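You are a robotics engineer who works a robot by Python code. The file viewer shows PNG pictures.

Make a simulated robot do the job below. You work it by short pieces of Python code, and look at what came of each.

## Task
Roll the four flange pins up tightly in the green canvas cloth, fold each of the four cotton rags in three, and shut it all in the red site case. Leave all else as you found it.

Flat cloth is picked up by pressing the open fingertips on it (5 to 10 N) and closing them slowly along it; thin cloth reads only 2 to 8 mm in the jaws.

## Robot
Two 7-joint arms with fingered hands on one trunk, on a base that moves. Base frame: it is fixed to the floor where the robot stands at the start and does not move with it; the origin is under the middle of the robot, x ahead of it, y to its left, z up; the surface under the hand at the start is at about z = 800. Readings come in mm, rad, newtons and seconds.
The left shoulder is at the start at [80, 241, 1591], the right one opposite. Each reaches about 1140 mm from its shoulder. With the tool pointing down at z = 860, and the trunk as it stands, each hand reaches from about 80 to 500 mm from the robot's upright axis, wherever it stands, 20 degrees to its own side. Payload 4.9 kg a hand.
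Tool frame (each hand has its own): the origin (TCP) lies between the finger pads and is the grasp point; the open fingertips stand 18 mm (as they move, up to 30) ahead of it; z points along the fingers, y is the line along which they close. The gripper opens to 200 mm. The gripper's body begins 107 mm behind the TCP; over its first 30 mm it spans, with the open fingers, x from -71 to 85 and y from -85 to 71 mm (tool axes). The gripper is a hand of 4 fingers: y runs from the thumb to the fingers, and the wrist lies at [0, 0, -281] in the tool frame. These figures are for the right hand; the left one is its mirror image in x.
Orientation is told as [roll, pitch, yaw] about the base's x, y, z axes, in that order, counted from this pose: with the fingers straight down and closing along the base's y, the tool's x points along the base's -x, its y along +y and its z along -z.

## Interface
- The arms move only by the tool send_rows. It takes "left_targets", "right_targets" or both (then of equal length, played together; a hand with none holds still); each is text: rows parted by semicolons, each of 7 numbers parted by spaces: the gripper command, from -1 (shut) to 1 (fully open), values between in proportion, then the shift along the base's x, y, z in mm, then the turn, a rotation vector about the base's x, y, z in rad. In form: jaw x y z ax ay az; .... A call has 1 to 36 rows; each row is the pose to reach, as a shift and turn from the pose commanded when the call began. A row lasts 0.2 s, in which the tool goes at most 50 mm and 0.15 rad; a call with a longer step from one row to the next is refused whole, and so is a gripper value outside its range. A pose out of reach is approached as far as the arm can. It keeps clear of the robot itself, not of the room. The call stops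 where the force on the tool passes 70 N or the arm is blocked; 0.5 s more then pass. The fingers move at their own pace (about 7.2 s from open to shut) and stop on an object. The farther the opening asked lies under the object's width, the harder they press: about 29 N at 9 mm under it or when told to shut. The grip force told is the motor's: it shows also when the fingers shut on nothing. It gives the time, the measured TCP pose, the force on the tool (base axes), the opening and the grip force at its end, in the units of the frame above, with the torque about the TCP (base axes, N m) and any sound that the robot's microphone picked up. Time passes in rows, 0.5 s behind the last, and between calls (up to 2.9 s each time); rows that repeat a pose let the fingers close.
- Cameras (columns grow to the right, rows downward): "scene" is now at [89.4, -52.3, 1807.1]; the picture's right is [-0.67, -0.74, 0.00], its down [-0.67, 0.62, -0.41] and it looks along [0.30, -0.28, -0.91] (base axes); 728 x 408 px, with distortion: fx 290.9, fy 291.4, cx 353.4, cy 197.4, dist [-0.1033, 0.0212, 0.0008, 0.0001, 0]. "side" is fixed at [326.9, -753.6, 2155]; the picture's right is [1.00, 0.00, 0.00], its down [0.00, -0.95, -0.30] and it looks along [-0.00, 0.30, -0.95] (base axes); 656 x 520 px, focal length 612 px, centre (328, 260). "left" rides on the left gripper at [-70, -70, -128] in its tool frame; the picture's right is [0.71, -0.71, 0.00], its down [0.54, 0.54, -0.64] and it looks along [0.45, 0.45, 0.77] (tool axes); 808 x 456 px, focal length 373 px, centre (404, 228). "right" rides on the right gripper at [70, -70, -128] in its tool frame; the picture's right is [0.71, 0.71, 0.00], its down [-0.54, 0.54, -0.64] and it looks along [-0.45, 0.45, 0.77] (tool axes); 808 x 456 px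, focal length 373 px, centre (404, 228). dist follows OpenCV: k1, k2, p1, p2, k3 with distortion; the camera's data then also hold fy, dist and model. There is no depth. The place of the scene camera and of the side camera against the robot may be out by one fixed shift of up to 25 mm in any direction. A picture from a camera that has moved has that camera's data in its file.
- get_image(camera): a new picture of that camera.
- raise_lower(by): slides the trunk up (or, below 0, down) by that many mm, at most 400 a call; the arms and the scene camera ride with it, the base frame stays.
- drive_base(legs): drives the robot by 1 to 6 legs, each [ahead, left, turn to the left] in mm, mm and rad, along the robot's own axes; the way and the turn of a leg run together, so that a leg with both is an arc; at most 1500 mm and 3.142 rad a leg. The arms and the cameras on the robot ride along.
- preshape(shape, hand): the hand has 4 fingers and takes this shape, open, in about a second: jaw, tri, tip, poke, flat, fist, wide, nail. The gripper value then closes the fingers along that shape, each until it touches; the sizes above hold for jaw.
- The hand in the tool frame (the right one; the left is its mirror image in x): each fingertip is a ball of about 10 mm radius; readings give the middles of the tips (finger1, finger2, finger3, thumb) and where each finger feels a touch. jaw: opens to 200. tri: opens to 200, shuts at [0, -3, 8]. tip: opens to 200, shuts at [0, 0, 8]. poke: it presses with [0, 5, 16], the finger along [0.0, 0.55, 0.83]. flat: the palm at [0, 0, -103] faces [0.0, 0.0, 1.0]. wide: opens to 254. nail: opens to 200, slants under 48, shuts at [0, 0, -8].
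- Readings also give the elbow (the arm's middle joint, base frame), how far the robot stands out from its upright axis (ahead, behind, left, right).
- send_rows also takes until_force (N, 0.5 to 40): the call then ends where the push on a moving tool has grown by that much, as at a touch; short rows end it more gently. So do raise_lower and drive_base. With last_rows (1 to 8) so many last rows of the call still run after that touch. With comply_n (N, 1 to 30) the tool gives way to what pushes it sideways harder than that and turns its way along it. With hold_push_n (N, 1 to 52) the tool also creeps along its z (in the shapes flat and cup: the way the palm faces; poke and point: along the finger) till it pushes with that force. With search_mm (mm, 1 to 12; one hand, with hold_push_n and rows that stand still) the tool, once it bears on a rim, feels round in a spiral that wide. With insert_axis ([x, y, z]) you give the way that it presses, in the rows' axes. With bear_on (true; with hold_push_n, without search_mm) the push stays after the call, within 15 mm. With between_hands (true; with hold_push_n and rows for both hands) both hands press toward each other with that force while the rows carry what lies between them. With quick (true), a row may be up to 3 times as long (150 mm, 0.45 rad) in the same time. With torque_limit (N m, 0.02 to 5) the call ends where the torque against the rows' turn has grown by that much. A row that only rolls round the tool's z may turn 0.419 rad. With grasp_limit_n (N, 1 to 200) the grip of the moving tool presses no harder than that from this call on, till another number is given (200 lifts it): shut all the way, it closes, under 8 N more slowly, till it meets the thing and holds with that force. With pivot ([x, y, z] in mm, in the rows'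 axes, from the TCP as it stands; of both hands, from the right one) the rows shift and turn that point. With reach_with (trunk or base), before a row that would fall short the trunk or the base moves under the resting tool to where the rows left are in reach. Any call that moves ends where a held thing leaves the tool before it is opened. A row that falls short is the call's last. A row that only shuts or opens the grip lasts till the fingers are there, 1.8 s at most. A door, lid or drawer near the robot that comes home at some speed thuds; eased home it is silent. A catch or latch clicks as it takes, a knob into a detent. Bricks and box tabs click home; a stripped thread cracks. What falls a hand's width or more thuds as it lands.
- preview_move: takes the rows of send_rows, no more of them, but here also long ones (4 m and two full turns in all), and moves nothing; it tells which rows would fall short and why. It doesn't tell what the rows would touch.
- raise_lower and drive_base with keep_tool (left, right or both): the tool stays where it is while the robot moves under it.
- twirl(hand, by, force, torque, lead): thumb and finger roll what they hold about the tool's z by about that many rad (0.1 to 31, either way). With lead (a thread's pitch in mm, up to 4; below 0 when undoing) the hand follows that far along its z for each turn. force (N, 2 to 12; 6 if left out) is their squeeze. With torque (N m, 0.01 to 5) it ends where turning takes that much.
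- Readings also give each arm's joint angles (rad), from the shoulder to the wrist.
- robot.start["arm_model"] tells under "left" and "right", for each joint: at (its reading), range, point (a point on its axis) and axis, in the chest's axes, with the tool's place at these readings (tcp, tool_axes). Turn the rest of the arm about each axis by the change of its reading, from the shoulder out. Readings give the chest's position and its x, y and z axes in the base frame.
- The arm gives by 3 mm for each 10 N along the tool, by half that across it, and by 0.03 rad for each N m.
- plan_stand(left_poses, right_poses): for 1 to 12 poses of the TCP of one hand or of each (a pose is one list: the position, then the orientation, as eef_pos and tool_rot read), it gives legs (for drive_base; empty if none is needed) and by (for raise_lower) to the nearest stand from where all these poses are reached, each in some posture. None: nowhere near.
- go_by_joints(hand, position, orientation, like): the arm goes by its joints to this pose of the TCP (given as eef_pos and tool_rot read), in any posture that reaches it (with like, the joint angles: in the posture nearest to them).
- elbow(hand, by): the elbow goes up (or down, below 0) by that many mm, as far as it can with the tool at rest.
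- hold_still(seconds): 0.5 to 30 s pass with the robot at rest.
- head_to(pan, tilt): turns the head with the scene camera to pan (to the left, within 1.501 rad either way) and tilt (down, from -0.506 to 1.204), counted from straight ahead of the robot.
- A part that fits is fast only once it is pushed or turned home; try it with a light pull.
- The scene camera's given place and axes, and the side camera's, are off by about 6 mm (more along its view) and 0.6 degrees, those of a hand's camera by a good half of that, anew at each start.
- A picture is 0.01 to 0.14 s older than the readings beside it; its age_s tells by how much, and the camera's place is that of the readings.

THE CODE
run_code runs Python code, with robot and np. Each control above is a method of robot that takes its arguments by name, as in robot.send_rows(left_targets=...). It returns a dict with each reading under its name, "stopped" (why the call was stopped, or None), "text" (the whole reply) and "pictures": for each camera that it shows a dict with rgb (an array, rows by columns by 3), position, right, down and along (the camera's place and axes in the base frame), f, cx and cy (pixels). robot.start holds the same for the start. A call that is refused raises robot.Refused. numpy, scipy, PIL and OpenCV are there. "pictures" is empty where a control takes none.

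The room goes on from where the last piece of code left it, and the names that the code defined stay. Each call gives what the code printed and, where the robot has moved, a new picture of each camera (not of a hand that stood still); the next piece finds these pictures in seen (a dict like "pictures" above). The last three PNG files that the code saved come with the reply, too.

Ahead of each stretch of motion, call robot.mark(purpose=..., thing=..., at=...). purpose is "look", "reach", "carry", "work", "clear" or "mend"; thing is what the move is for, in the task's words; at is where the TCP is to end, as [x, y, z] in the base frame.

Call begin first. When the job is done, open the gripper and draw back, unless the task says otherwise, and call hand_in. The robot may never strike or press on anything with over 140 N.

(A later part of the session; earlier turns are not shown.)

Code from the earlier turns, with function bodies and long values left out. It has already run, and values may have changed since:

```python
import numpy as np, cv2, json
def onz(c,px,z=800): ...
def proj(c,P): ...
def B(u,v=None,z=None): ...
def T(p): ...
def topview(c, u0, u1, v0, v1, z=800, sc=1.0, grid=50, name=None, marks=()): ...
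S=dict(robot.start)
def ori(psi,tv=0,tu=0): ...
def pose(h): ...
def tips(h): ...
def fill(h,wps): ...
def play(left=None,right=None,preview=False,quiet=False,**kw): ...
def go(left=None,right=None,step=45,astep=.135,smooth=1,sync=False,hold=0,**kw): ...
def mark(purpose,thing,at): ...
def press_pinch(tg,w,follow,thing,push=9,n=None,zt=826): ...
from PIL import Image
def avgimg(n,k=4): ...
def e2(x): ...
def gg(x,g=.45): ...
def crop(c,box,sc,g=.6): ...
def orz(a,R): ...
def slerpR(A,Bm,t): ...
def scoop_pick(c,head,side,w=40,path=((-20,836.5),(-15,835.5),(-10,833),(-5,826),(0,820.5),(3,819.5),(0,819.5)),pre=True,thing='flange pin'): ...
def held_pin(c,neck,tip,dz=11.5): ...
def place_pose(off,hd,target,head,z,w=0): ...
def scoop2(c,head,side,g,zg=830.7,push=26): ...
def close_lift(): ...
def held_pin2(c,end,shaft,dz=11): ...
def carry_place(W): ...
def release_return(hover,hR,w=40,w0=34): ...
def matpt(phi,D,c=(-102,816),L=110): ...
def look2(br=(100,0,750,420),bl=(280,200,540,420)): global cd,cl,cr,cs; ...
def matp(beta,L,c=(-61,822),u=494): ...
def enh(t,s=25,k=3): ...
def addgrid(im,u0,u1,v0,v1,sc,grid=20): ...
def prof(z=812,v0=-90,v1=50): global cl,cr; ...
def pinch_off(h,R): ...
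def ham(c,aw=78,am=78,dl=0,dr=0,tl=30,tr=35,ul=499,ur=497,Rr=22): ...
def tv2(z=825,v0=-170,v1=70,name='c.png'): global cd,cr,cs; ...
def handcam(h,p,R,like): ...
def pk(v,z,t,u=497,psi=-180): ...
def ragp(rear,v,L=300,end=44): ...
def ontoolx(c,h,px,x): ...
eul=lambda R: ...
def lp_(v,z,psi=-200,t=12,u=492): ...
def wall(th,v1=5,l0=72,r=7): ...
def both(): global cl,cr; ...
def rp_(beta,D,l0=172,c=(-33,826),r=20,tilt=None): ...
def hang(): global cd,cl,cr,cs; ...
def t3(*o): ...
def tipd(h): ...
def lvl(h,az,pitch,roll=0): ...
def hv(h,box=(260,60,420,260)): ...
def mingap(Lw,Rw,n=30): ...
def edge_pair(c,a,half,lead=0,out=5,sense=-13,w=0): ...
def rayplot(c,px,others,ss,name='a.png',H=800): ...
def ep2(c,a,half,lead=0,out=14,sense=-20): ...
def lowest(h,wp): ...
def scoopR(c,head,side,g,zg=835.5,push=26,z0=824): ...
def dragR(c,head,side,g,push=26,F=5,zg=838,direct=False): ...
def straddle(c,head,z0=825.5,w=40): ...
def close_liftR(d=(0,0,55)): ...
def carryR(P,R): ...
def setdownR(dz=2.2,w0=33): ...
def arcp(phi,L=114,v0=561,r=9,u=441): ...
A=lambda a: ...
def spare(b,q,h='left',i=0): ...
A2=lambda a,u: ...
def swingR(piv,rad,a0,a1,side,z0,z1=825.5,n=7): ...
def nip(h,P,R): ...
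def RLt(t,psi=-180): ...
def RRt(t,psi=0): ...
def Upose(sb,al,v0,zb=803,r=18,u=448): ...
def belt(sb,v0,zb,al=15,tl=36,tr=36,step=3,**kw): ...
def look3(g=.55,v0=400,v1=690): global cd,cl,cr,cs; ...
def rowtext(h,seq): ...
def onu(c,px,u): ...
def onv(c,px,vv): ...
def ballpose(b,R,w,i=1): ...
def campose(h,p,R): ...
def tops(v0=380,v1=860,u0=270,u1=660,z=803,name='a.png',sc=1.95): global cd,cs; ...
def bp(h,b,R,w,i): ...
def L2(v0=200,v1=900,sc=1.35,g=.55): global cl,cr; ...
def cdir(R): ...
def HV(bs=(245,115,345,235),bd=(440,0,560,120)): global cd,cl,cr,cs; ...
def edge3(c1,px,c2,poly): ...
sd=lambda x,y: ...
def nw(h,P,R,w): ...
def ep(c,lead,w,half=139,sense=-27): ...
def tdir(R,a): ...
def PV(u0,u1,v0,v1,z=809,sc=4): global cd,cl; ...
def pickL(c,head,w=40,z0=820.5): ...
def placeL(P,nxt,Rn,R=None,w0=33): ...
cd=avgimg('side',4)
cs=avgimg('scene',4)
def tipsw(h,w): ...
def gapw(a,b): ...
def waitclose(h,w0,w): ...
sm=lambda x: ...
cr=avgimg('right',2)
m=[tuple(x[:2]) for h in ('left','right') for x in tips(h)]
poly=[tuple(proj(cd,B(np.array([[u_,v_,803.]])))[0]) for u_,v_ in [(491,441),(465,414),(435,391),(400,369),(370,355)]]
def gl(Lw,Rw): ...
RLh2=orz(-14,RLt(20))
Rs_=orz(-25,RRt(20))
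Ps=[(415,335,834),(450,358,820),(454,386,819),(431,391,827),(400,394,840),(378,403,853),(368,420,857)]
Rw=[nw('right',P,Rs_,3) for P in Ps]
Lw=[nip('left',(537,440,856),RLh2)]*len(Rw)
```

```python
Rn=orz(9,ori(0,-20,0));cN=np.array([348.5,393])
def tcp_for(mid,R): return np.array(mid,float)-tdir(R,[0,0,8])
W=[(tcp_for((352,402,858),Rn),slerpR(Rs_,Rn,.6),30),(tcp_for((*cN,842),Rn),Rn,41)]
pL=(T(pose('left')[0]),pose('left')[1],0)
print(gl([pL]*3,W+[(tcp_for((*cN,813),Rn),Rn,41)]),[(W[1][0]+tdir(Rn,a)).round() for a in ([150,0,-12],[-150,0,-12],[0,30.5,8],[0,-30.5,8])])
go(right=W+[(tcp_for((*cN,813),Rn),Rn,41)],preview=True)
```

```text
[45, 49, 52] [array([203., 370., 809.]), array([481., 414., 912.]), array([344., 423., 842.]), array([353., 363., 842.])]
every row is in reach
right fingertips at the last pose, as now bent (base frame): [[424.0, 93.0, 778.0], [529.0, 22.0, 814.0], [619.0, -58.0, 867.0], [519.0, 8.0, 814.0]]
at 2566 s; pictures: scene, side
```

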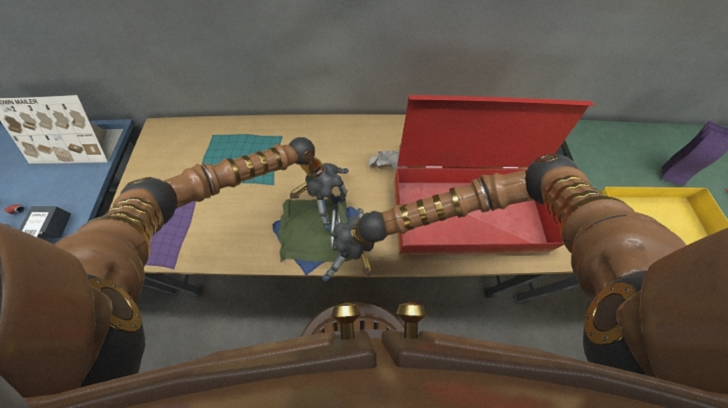

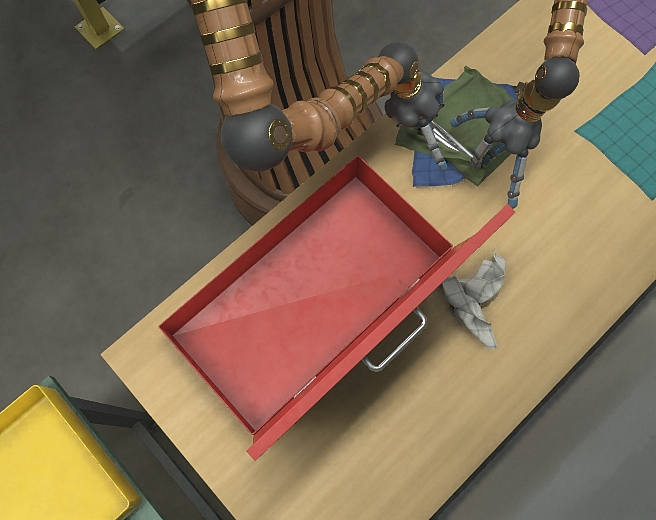

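```python
mark('mend','green canvas cloth',W[1][0])
go(right=[W[0],(np.array([343.5,393,845]),Rn,41)],step=14,hold=2,quiet=True)
press_pinch({'right':((343.5,393),Rn,(-.156,.988))},41,16,'green canvas cloth',push=11,zt=826)
print(tipd('right'))
pr=T(pose('right')[0])
r=go(right=[(pr+[0,0,16],Rn,0)],step=6,grasp_limit_n=12)
L2(280,560,2.4);print(tipd('left'),tipd('right'))
```

```text
{'right': (np.float64(819.5), np.float64(12.2))}
  > left_mean force: [-1.2, 1.23, -1.14]
  > right_mean force: [-2.95, -2.6, 11.06]
  > right_touch: [-, [4.9, 9.2, 21.4], -, [5.5, -11.0, 21.5]]
  > right joints allow a turn about the tool's z of: [3.491, -3.84]
right T [342.3 407.7 821.4] psi,tv,tu [ 10.  -19.8   3. ] F [-0.2 -3.7 10. ] w 0.0 g 6.5 q [0.2, 0.98, -2.43, 1.75, 0.34, -1.18, 0.52]
t 2573.9 stand [ -47.3  372.     0.3 1601.5]
right [[123.2, -0.3, 2.1], [-1.0, 10.0, 10.0], [-125.1, -0.2, 2.8], [-0.3, -8.9, 10.3]]
18.9
  > right joints allow a turn about the tool's z of: [3.491, -3.84]
right T [342.7 408.5 833.6] psi,tv,tu [  9.4 -19.8   3.7] F [ 0.1  0.1 -0.8] w 0.0 g 5.4 q [0.22, 1.0, -2.42, 1.79, 0.33, -1.19, 0.53]
t 2575.7 stand [ -47.3  372.     0.3 1601.4]
[[534.4848398371806, 431.5418402294613, 858.716944893958], [538.9381612076469, 449.0026498226182, 853.2636837482885]] [[345.6774951128392, 420.37157398993077, 825.1021926377397], [347.3063839087996, 401.19725488903066, 824.5524578769214]] [-1.3  0.2 -1.2] [ 0.1  0.1 -0.8]
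18.8 19.3
at 2584 s; pictures: scene, right, side, a.png, b.png
```

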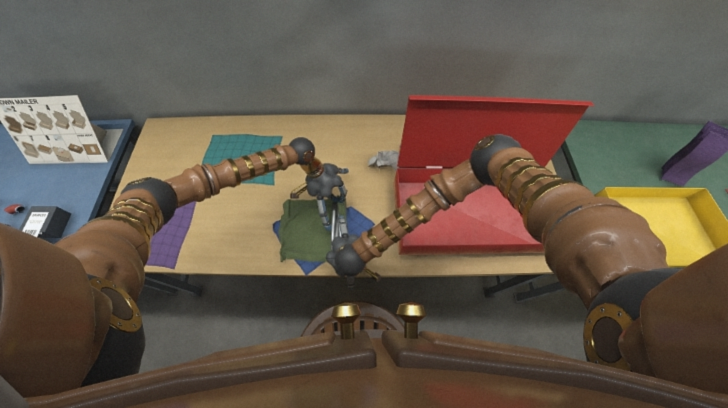

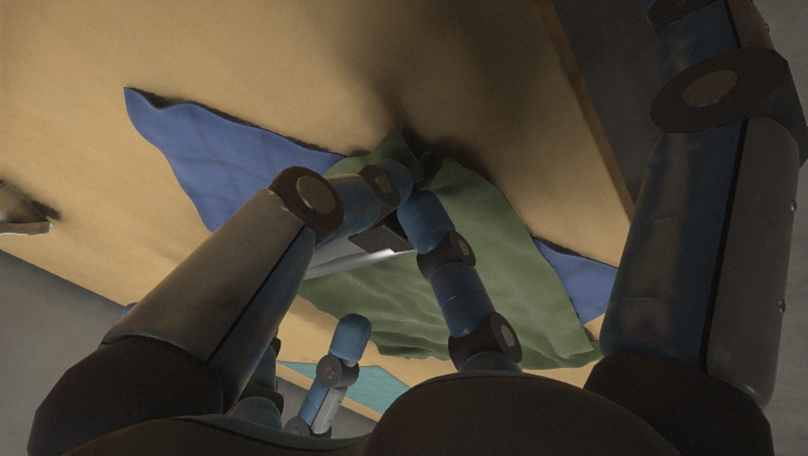

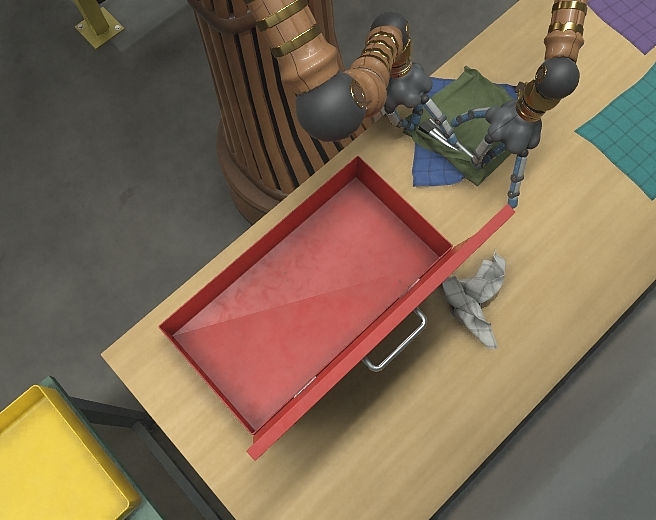

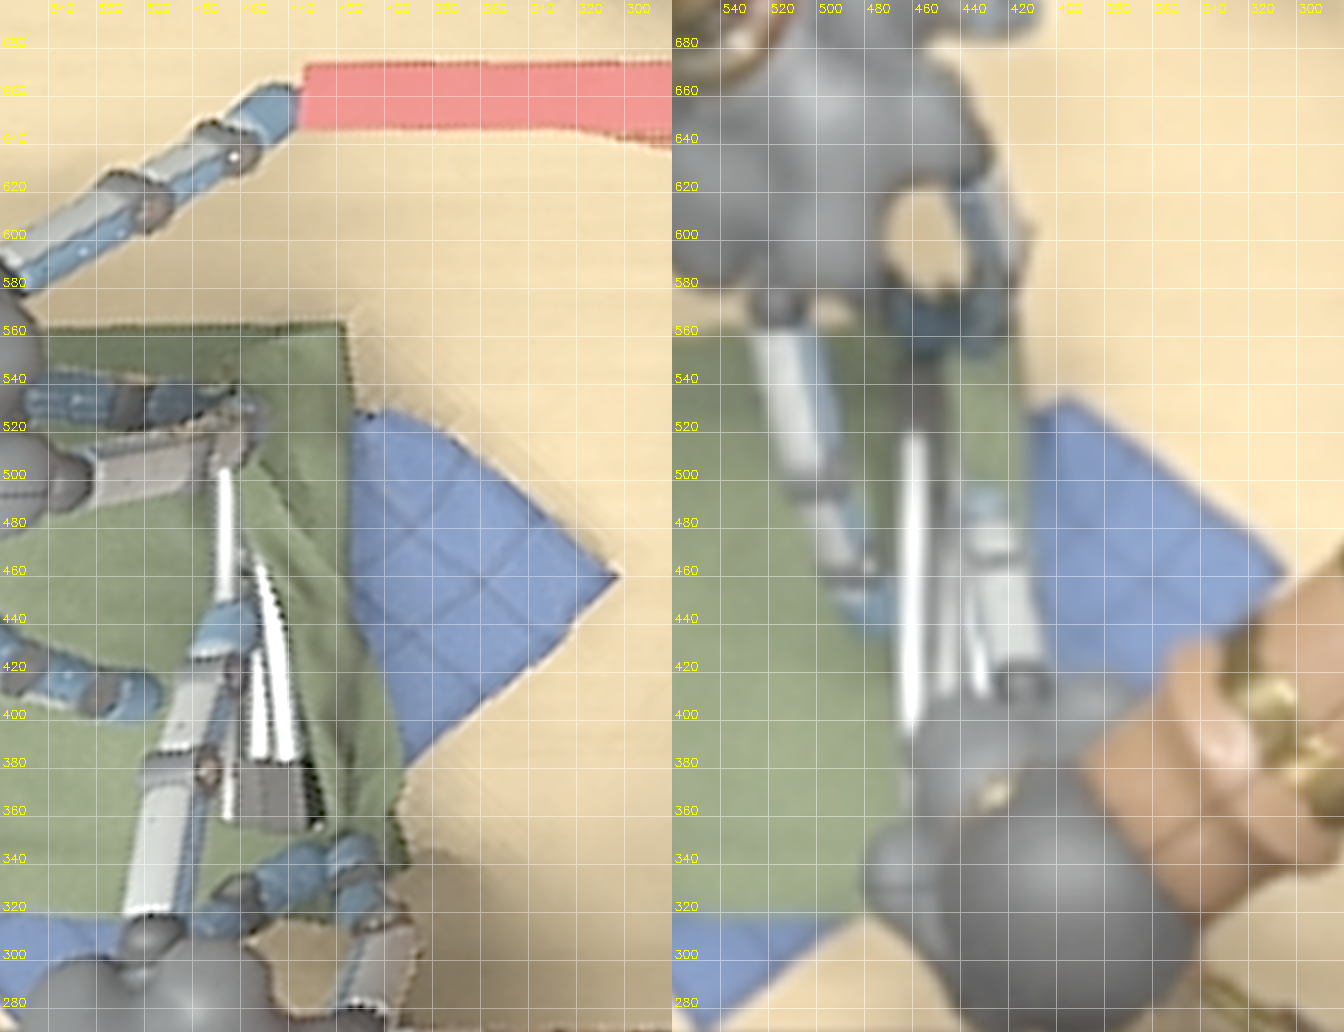

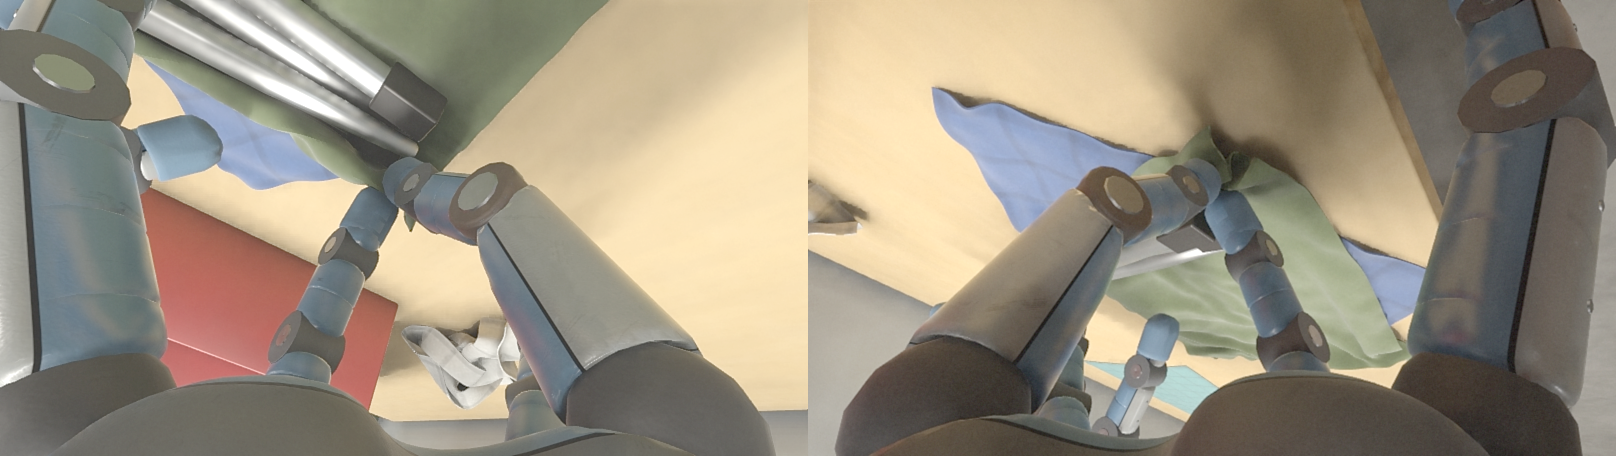

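```python
pr,Rr_=pose('right');pr=T(pr)
mark('mend','green canvas cloth',(335,388,820))
p1=np.array([336,406,820.3]);p2=np.array([333,386,820.3])
go(right=[(p1,Rn,0)],step=7,smooth=0,quiet=True)
play(right=[(p1+(p2-p1)*min(1,(i+1)/8),Rn,41) for i in range(9)],quiet=True);print(T(S['right_force']))
RRu=orz(-117,ori(0,0,0));RRu=ori(-115,-12,0);RLu=ori(-122,0,-6)
Rw=[(p2+[0,-3,25],Rn,41),((330,365,875),ori(-50,-18,0),41),((335,362,868),RRu,41)]
Lw=[nip('left',(537,440,856),RLh2),nip('left',(538,440,856),ori(-165,0,-12)),nip('left',(539,440,855),RLu)]
Lf=fill('left',Lw);Rf=fill('right',Rw)
for i in range(3):
    print([gapw((Lf[i][0]*(1-f)+Lf[i+1][0]*f,slerpR(Lf[i][1],Lf[i+1][1],f),0),(Rf[i][0]*(1-f)+Rf[i+1][0]*f,slerpR(Rf[i][1],Rf[i+1][1],f),41)) for f in (0,.2,.4,.6,.8,1)])
```

```text
[0.7 2.5 1.6]
[67, 66, 65, 64, 63, 62]
[62, 73, 63, 52, 43, 37]
[37, 32, 36, 45, 60, 80]
at 2588 s; pictures: scene, right, side
```

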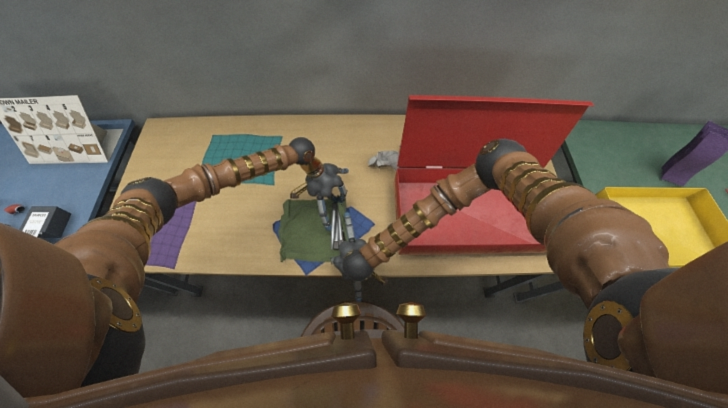

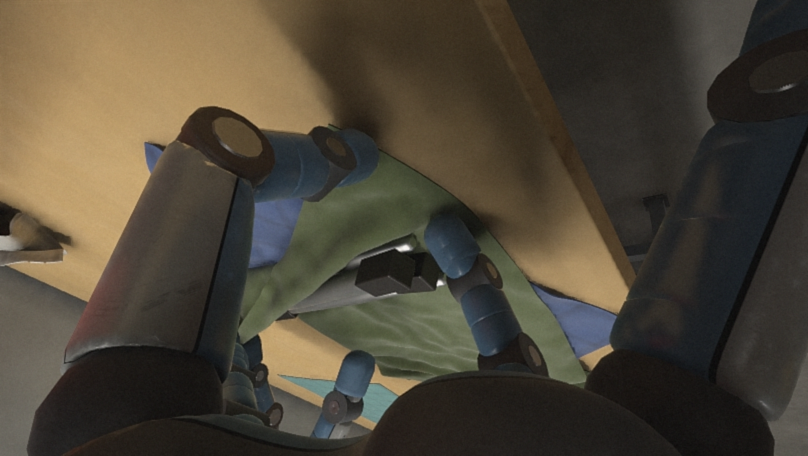

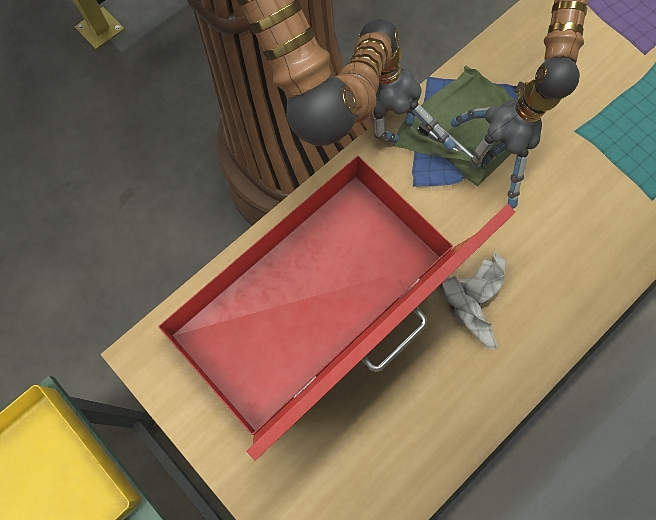

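```python
RRu=ori(60,-10,0);RLu=ori(-243,0,-6)
Rw=[(p2+[0,-3,22],Rn,41),((333,372,860),ori(25,-18,0),41),((335,366,858),RRu,41)]
Lw=[nip('left',(538,440,856),ori(-215,0,-14)),nip('left',(539,440,856),ori(-240,0,-8)),nip('left',(539,440,855),RLu)]
Lf=fill('left',Lw);Rf=fill('right',Rw);G=[]
for i in range(3):
    G+=[gapw((Lf[i][0]*(1-f)+Lf[i+1][0]*f,slerpR(Lf[i][1],Lf[i+1][1],f),0),(Rf[i][0]*(1-f)+Rf[i+1][0]*f,slerpR(Rf[i][1],Rf[i+1][1],f),41)) for f in (0,.2,.4,.6,.8,1)]
print(G);assert min(G)>=40
mark('reach','green canvas cloth',Rw[-1][0])
r=go(left=Lw,right=Rw,sync=True,step=14)
cr=avgimg('right',3);cs=avgimg('scene',4);m=[tuple(x[:2]) for x in tips('right')]
Image.fromarray(np.hstack([gg(topview(c_,270,460,300,480,z=804,sc=4.5,grid=10,marks=m),.5) for c_ in (cr,cs)])).save('a.png')
```

```text
[67, 63, 58, 53, 46, 40, 40, 36, 34, 33, 33, 35, 35, 49, 65, 81, 97, 104]
Traceback (most recent call last):
  File "code570", line 7, in <module>
    print(G);assert min(G)>=40
                    ^^^^^^^^^^
AssertionError
at 2588 s; pictures: none, as the robot has not moved
```

```python
Rw=[(p2+[0,-4,22],Rn,41),((331,372,856),ori(8,-20,0),41),((335,366,858),RRu,41)]
Lw=[nip('left',(538,440,856),ori(-215,0,-14)),nip('left',(539,440,856),RLu),nip('left',(539,440,855),RLu)]
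Lf=fill('left',Lw);Rf=fill('right',Rw);G=[]
for i in range(3):
    G+=[gapw((Lf[i][0]*(1-f)+Lf[i+1][0]*f,slerpR(Lf[i][1],Lf[i+1][1],f),0),(Rf[i][0]*(1-f)+Rf[i+1][0]*f,slerpR(Rf[i][1],Rf[i+1][1],f),41)) for f in (0,.2,.4,.6,.8,1)]
print(G);assert min(G)>=40
mark('reach','green canvas cloth',Rw[-1][0])
r=go(left=Lw,right=Rw,sync=True,step=14)
cr=avgimg('right',3);cs=avgimg('scene',4);m=[tuple(x[:2]) for x in tips('right')]
Image.fromarray(np.hstack([gg(topview(c_,270,460,300,480,z=804,sc=4.5,grid=10,marks=m),.5) for c_ in (cr,cs)])).save('a.png')
```

```text
[67, 63, 58, 53, 46, 40, 40, 36, 33, 32, 32, 35, 35, 25, 40, 64, 89, 104]
Traceback (most recent call last):
  File "code571", line 6, in <module>
    print(G);assert min(G)>=40
                    ^^^^^^^^^^
AssertionError
at 2588 s; pictures: none, as the robot has not moved
```

```python
Rw=[(p2+[-14,-6,34],Rn,41),((292,368,866),ori(35,-18,0),41),((335,366,858),RRu,41)]
Lw=[nip('left',(538,440,856),ori(-200,0,-18)),nip('left',(539,440,856),ori(-228,0,-10)),nip('left',(539,440,855),RLu)]
Lf=fill('left',Lw);Rf=fill('right',Rw);G=[]
for i in range(3):
    G+=[gapw((Lf[i][0]*(1-f)+Lf[i+1][0]*f,slerpR(Lf[i][1],Lf[i+1][1],f),0),(Rf[i][0]*(1-f)+Rf[i+1][0]*f,slerpR(Rf[i][1],Rf[i+1][1],f),41)) for f in (0,.2,.4,.6,.8,1)]
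print(G);assert min(G)>=40
mark('reach','green canvas cloth',Rw[-1][0])
r=go(left=Lw,right=Rw,sync=True,step=14)
cr=avgimg('right',3);cs=avgimg('scene',4);m=[tuple(x[:2]) for x in tips('right')]
Image.fromarray(np.hstack([gg(topview(c_,270,460,300,480,z=804,sc=4.5,grid=10,marks=m),.5) for c_ in (cr,cs)])).save('a.png')
```

```text
[67, 67, 67, 67, 65, 65, 65, 68, 73, 81, 90, 101, 101, 101, 99, 99, 101, 104]
  > left joints allow a turn about the tool's z of: [1.571, -5.236]
  > right joints allow a turn about the tool's z of: [4.538, -2.793]
left T [541.4 441.6 864.7] psi,tv,tu [117.2  -0.   -6.5] F [-0.7  1.2 -1.3] w 0.0 g 12.3 q [0.57, 1.04, -2.07, 1.47, 1.07, -0.98, -1.52]
right T [335.2 365.7 857.5] psi,tv,tu [60.2 -9.8 -0.2] F [-0.4  1.   0.6] w 39.5 g 0.1 q [0.19, 1.17, -2.47, 1.87, 0.61, -1.06, -0.39]
t 2591.0 stand [ -47.3  372.     0.3 1601.5]
at 2591 s; pictures: scene, right, left, side, a.png
```

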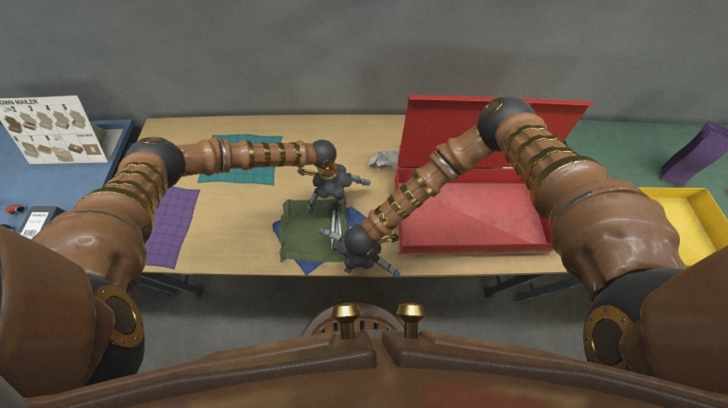

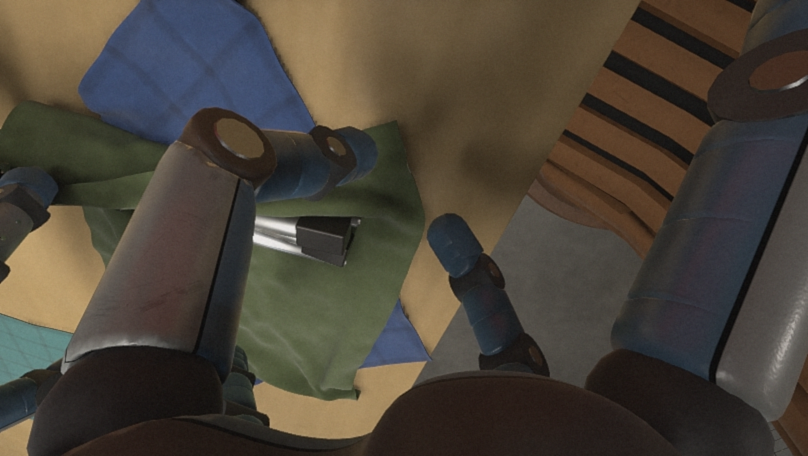

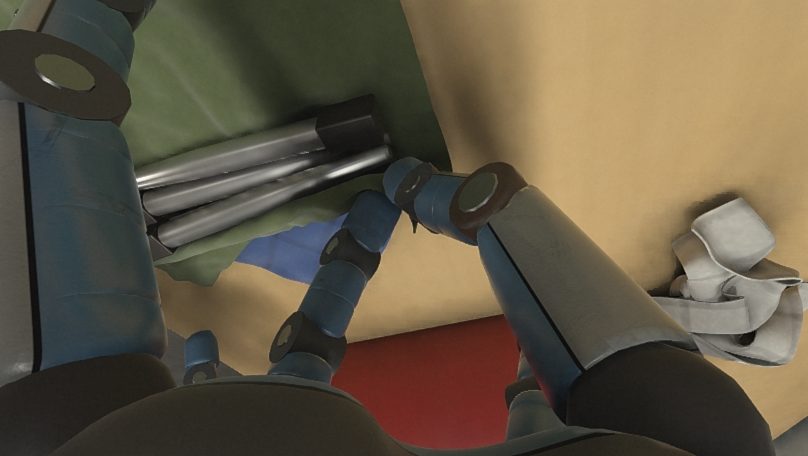

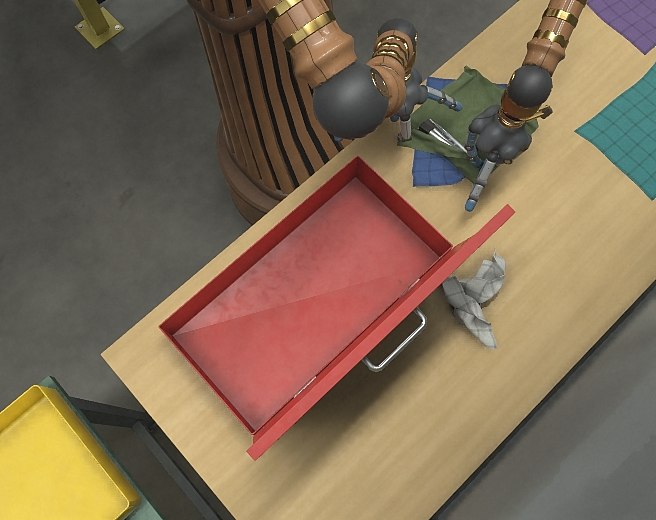

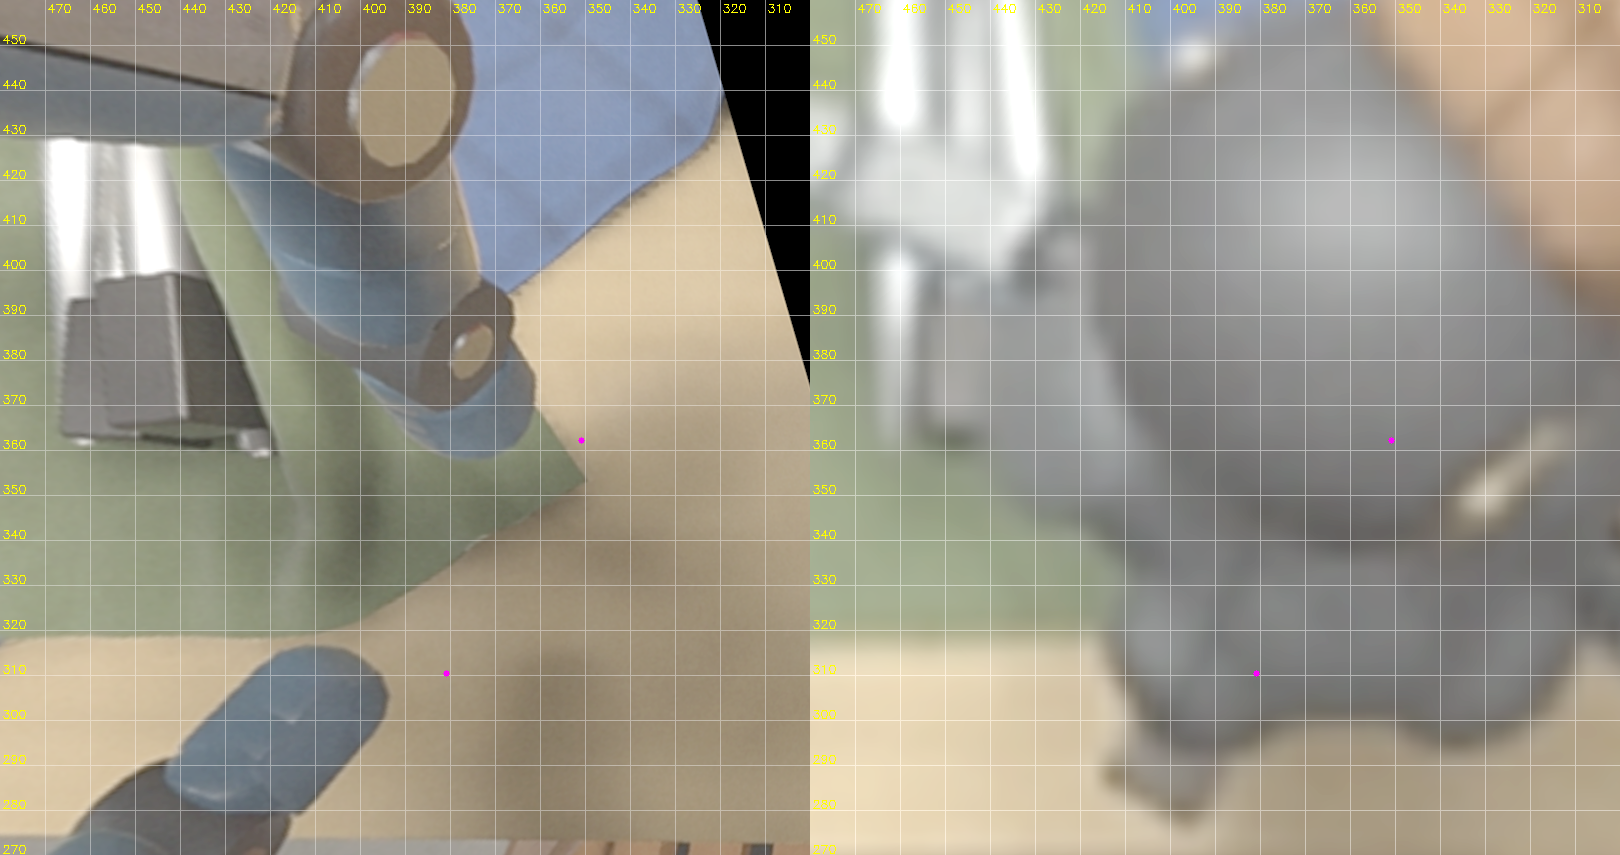

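```python
RRu=ori(69)
go(right=[((356,390,845),RRu,38)],step=14,quiet=True)
press_pinch({'right':((357,391),RRu,(0,0))},38,0,'green canvas cloth',push=11,zt=826)
print(tipd('right'))
pr=T(pose('right')[0])
r=go(right=[(pr+[-2,4,24],RRu,0)],step=6,grasp_limit_n=12)
L2(280,560,2.4);print(tipd('left'),tipd('right'))
```

```text
{'right': (np.float64(820.0), np.float64(10.7))}
  > left_mean force: [-1.5, 1.98, -1.94]
  > right_mean force: [1.97, -1.36, 10.41]
  > right joints allow a turn about the tool's z of: [4.887, -2.269]
right T [358.5 391.4 818.5] psi,tv,tu [69.3 -0.4 -0.3] F [ 2.5  0.3 10.6] w 7.8 g 7.2 q [0.22, 1.08, -2.35, 1.64, 0.87, -0.95, -0.91]
t 2599.7 stand [ -47.3  372.     0.3 1600.4]
right [[115.7, -0.2, 6.1], [0.6, 1.6, 7.2], [-115.7, -0.3, 5.8], [-0.8, -17.8, 5.6]]
19.5
  > right joints allow a turn about the tool's z of: [4.887, -2.269]
right T [354.6 394.8 838.6] psi,tv,tu [68.9  0.5 -0.2] F [-0.5  0.8 -0.7] w 4.8 g 12.0 q [0.23, 1.11, -2.34, 1.69, 0.9, -0.98, -0.91]
t 2601.4 stand [ -47.3  372.     0.3 1600.4]
[[532.6611512922917, 434.58562526031284, 854.9659879589939], [547.6070399773814, 443.8579497075876, 855.1222273822534]] [[355.6695772874053, 394.51829021271897, 830.590592279428], [372.1373733421417, 387.2014903138571, 830.1709110436977]] [-1.4  0.8 -1.5] [-0.5  0.8 -0.7]
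17.6 18.0
at 2601 s; pictures: scene, right, side, a.png, b.png
```

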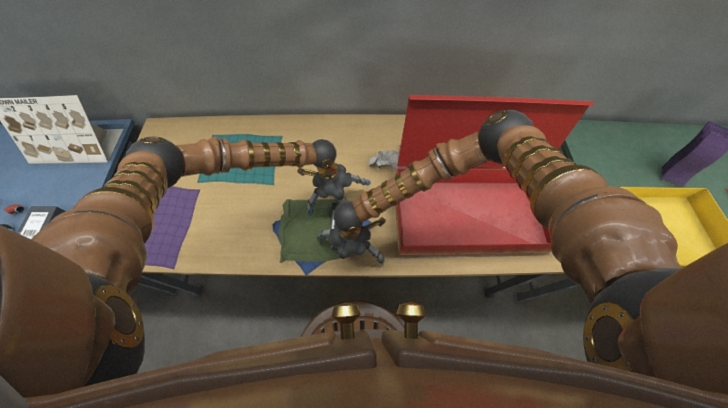

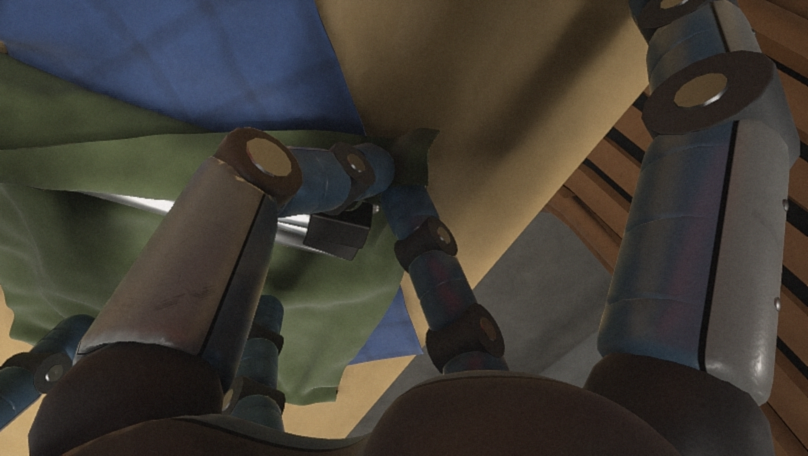

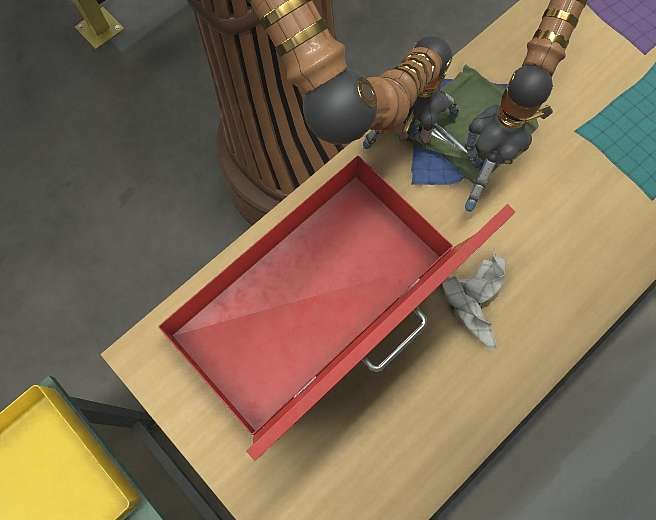

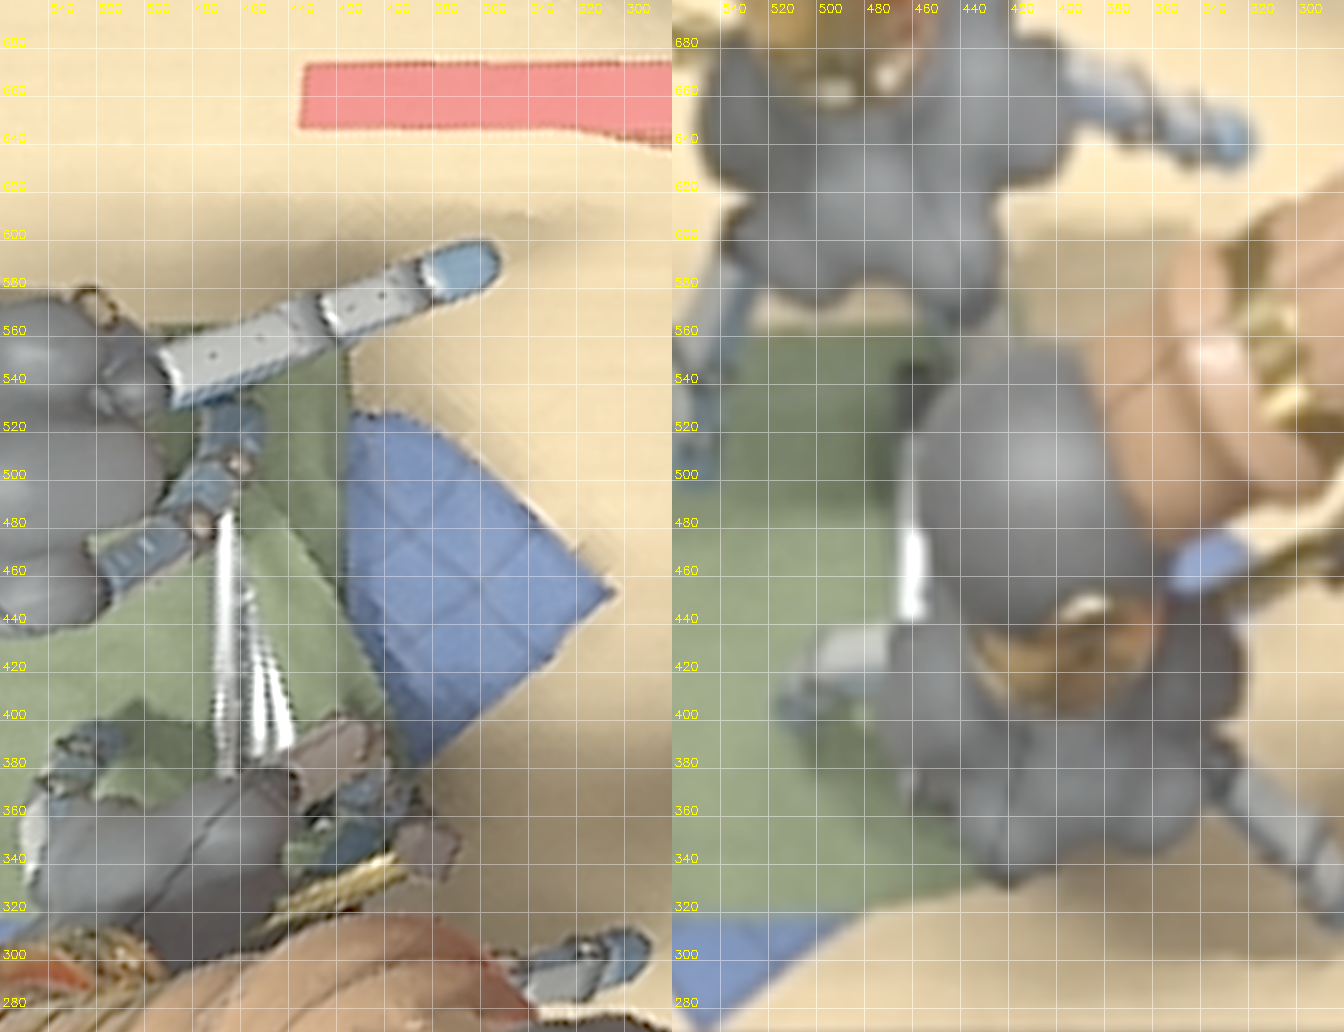

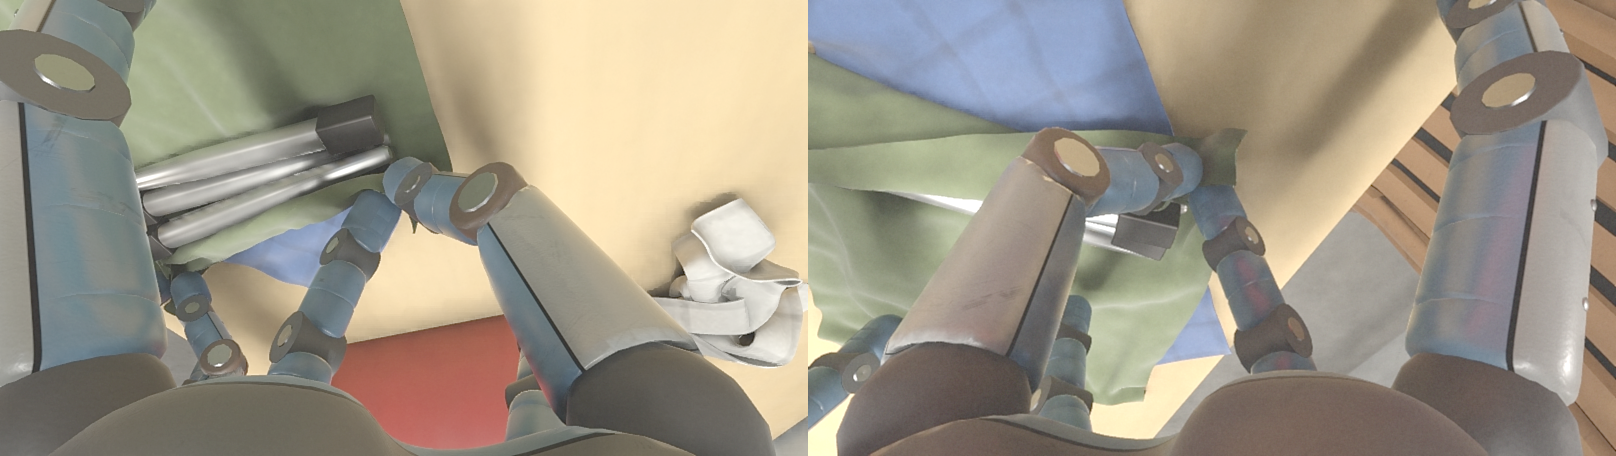

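```python
Rw=[nip('right',P,RRu) for P in [(355,400,847),(349,420,853),(347,440,849),(346,453,842)]]
Lw=[nip('left',P,RLu) for P in [(540,438,856),(540,440,855),(540,450,851),(540,461,844)]]
print(min(mingap(Lw,Rw)))
mark('work','green canvas cloth',Rw[-1][0])
r=go(left=Lw,right=Rw,sync=True,step=6,hold=2)
L2(330,600,2.4);print(tipd('left'),tipd('right'))
```

```text
(86, 184)
  > left_mean force: [-1.52, 1.61, -0.25]
  > right_mean force: [-0.57, -1.04, 0.39]
  > left joints allow a turn about the tool's z of: [1.571, -5.236]
  > right joints allow a turn about the tool's z of: [4.887, -2.443]
left T [540.9 463.5 853.3] psi,tv,tu [116.9   0.2  -6.1] F [-2.1  0.  -0.2] w 0.0 g 12.0 q [0.6, 1.03, -2.09, 1.45, 1.07, -0.97, -1.56]
right T [337.  457.1 850.4] psi,tv,tu [68.8  0.1  0.1] F [ 0.7 -1.2  0.6] w 4.8 g 12.1 q [0.12, 1.07, -2.24, 1.66, 0.91, -1.04, -0.86]
t 2604.9 stand [ -47.3  372.     0.3 1600.4]
[[531.8219149460793, 456.29183580211065, 843.736039099639], [546.8502302564243, 465.4294383819807, 843.9203161334909]] [[338.61981742960006, 456.790378617788, 841.7974344080874], [354.66762869383984, 449.4932085931812, 842.060233303289]] [-2.1  0.  -0.2] [ 0.7 -1.2  0.6]
17.6 17.6
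at 2605 s; pictures: scene, right, left, side, a.png, b.png
```

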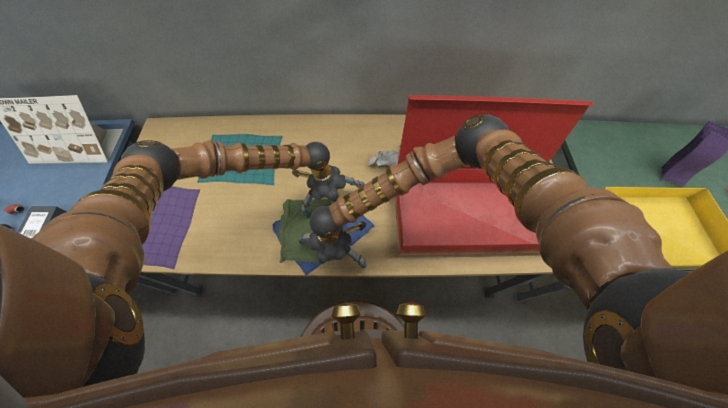

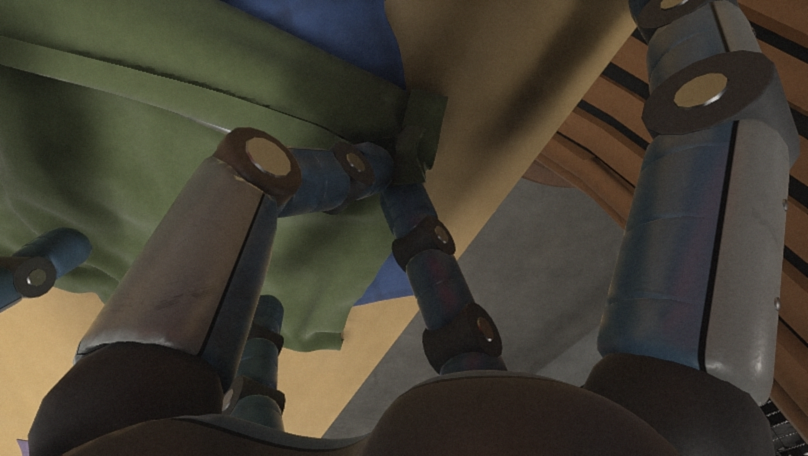

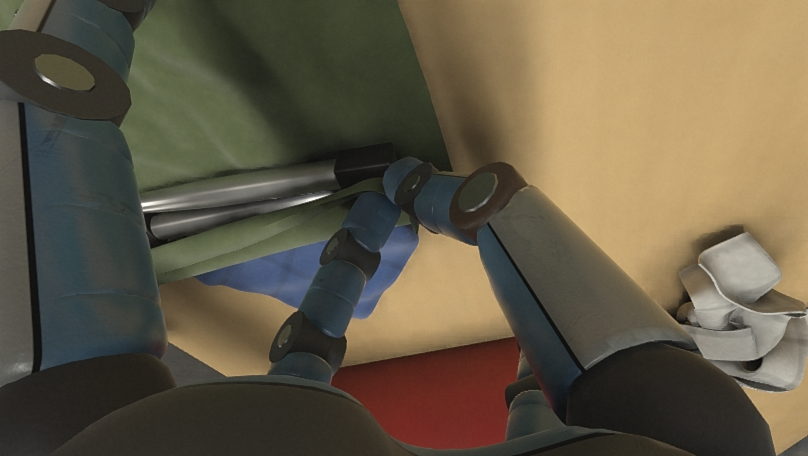

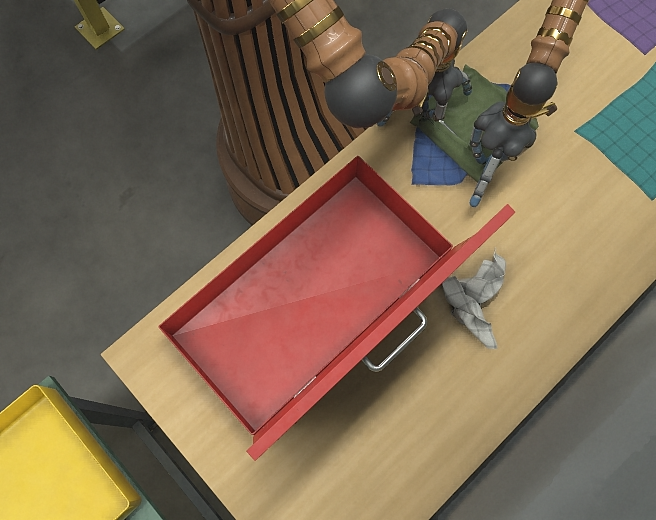

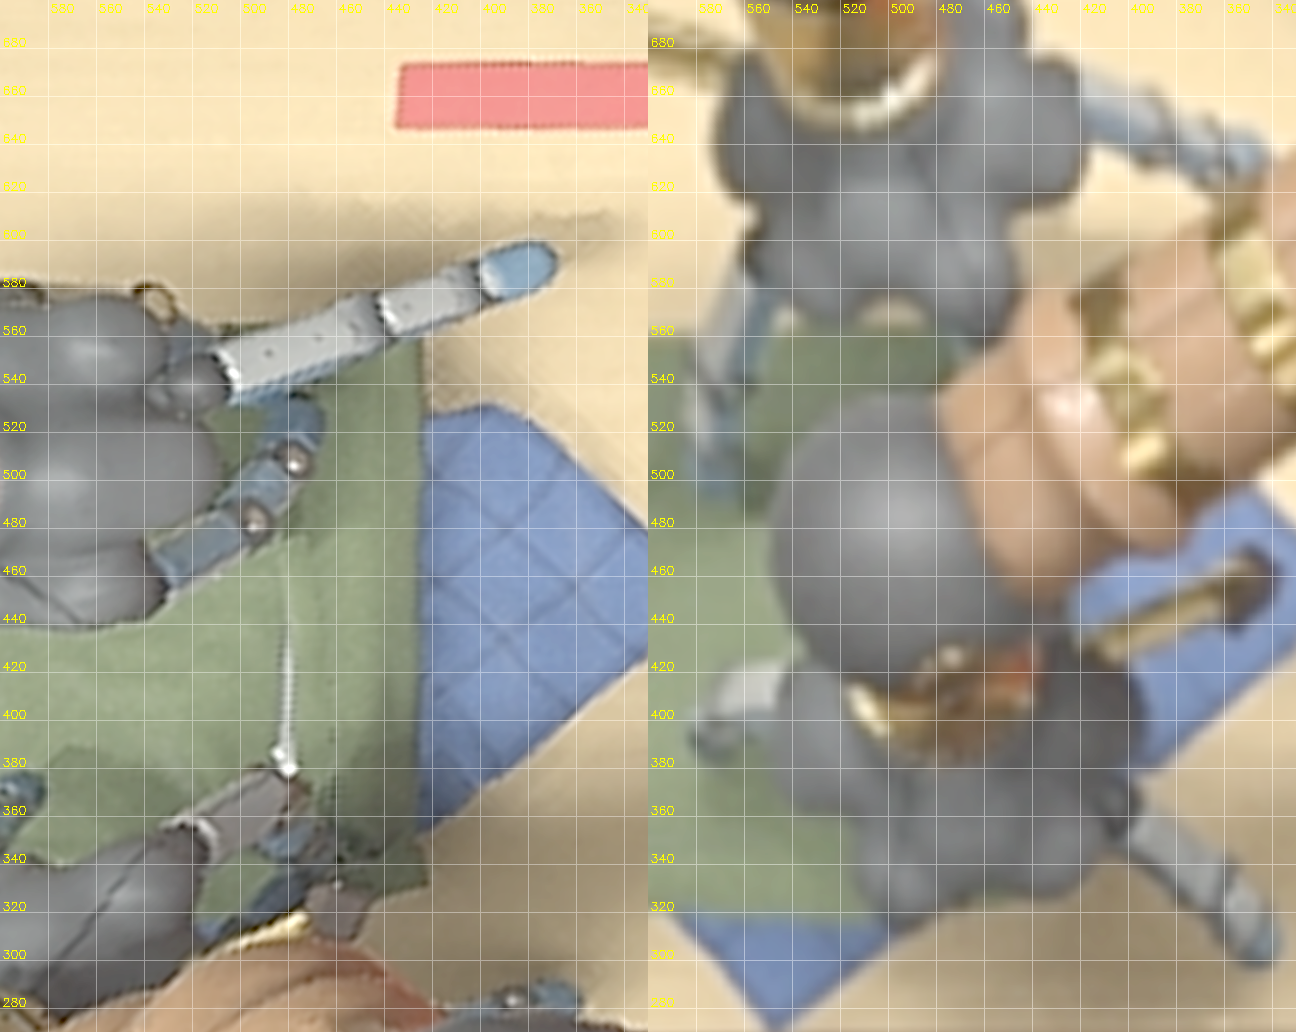

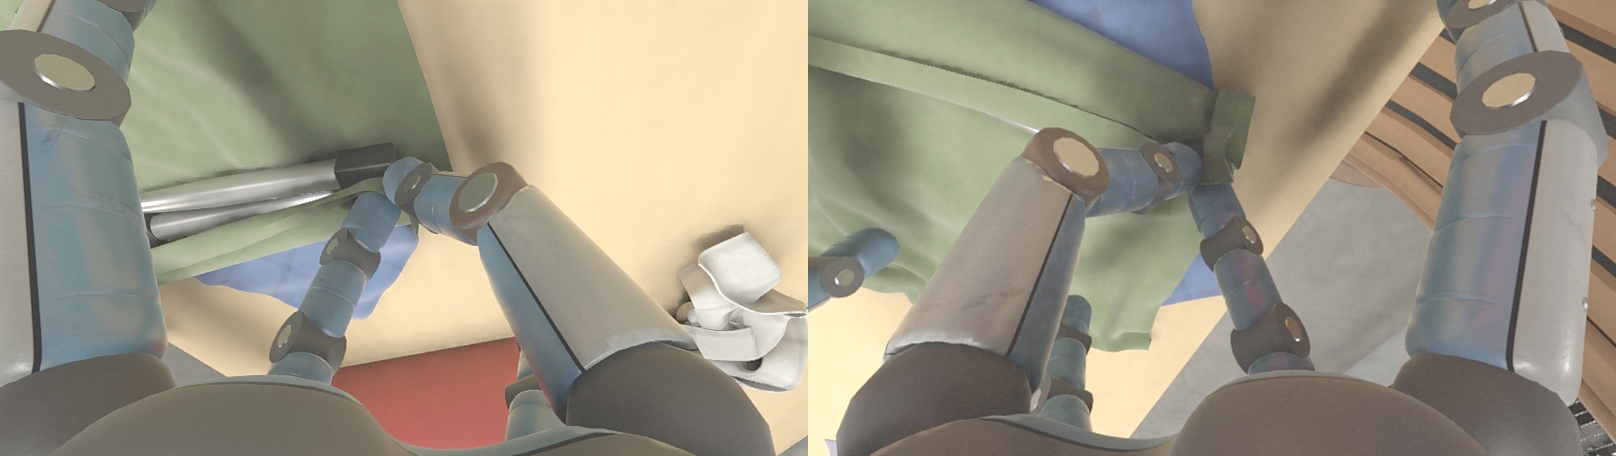

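```python
Rw=[nip('right',(346,462,835),RRu)];Lw=[nip('left',(540,469,838),RLu)]
mark('work','green canvas cloth',Rw[-1][0])
go(left=Lw,right=Rw,sync=True,step=4,quiet=True);print(T(S['left_force']),T(S['right_force']))
mark('clear','green canvas cloth',Rw[-1][0]+[0,0,45])
pl=T(pose('left')[0]);pr=T(pose('right')[0])
play(left=[(pl,RLu,18)]*6,right=[(pr,RRu,22)]*6,quiet=True);print(tipd('left'),tipd('right'))
r=go(left=[(pl+[0,6,40],RLu,18)],right=[(pr+[0,6,42],RRu,22)],sync=True,step=12)
L2(330,600,2.4)
```

```text
[-3.5 -0.5  1.9] [ 1.2 -0.6  2.3]
33.1 42.0
  > left joints allow a turn about the tool's z of: [1.571, -5.236]
  > right joints allow a turn about the tool's z of: [5.236, -2.443]
left T [541.9 478.3 888.4] psi,tv,tu [117.1  -0.   -6. ] F [-1.1  1.5 -1.9] w 16.8 g 0.1 q [0.65, 1.09, -2.09, 1.55, 1.08, -1.0, -1.53]
right T [336.  472.8 886.6] psi,tv,tu [68.8  0.  -0. ] F [-1.   0.3 -1.5] w 22.1 g 0.0 q [0.1, 1.11, -2.2, 1.72, 0.94, -1.09, -0.84]
t 2610.8 stand [ -47.3  372.     0.3 1601.1]
[[526.401444434017, 469.50945815634776, 880.7600439429426], [558.9239069455697, 486.240398492825, 879.3369952291287]] [[316.92654853703175, 480.22490426806087, 878.2], [356.01224705598725, 464.8512849386601, 878.4]] [-1.1  1.5 -1.9] [-1.   0.3 -1.5]
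at 2611 s; pictures: scene, right, left, side, a.png, b.png
```

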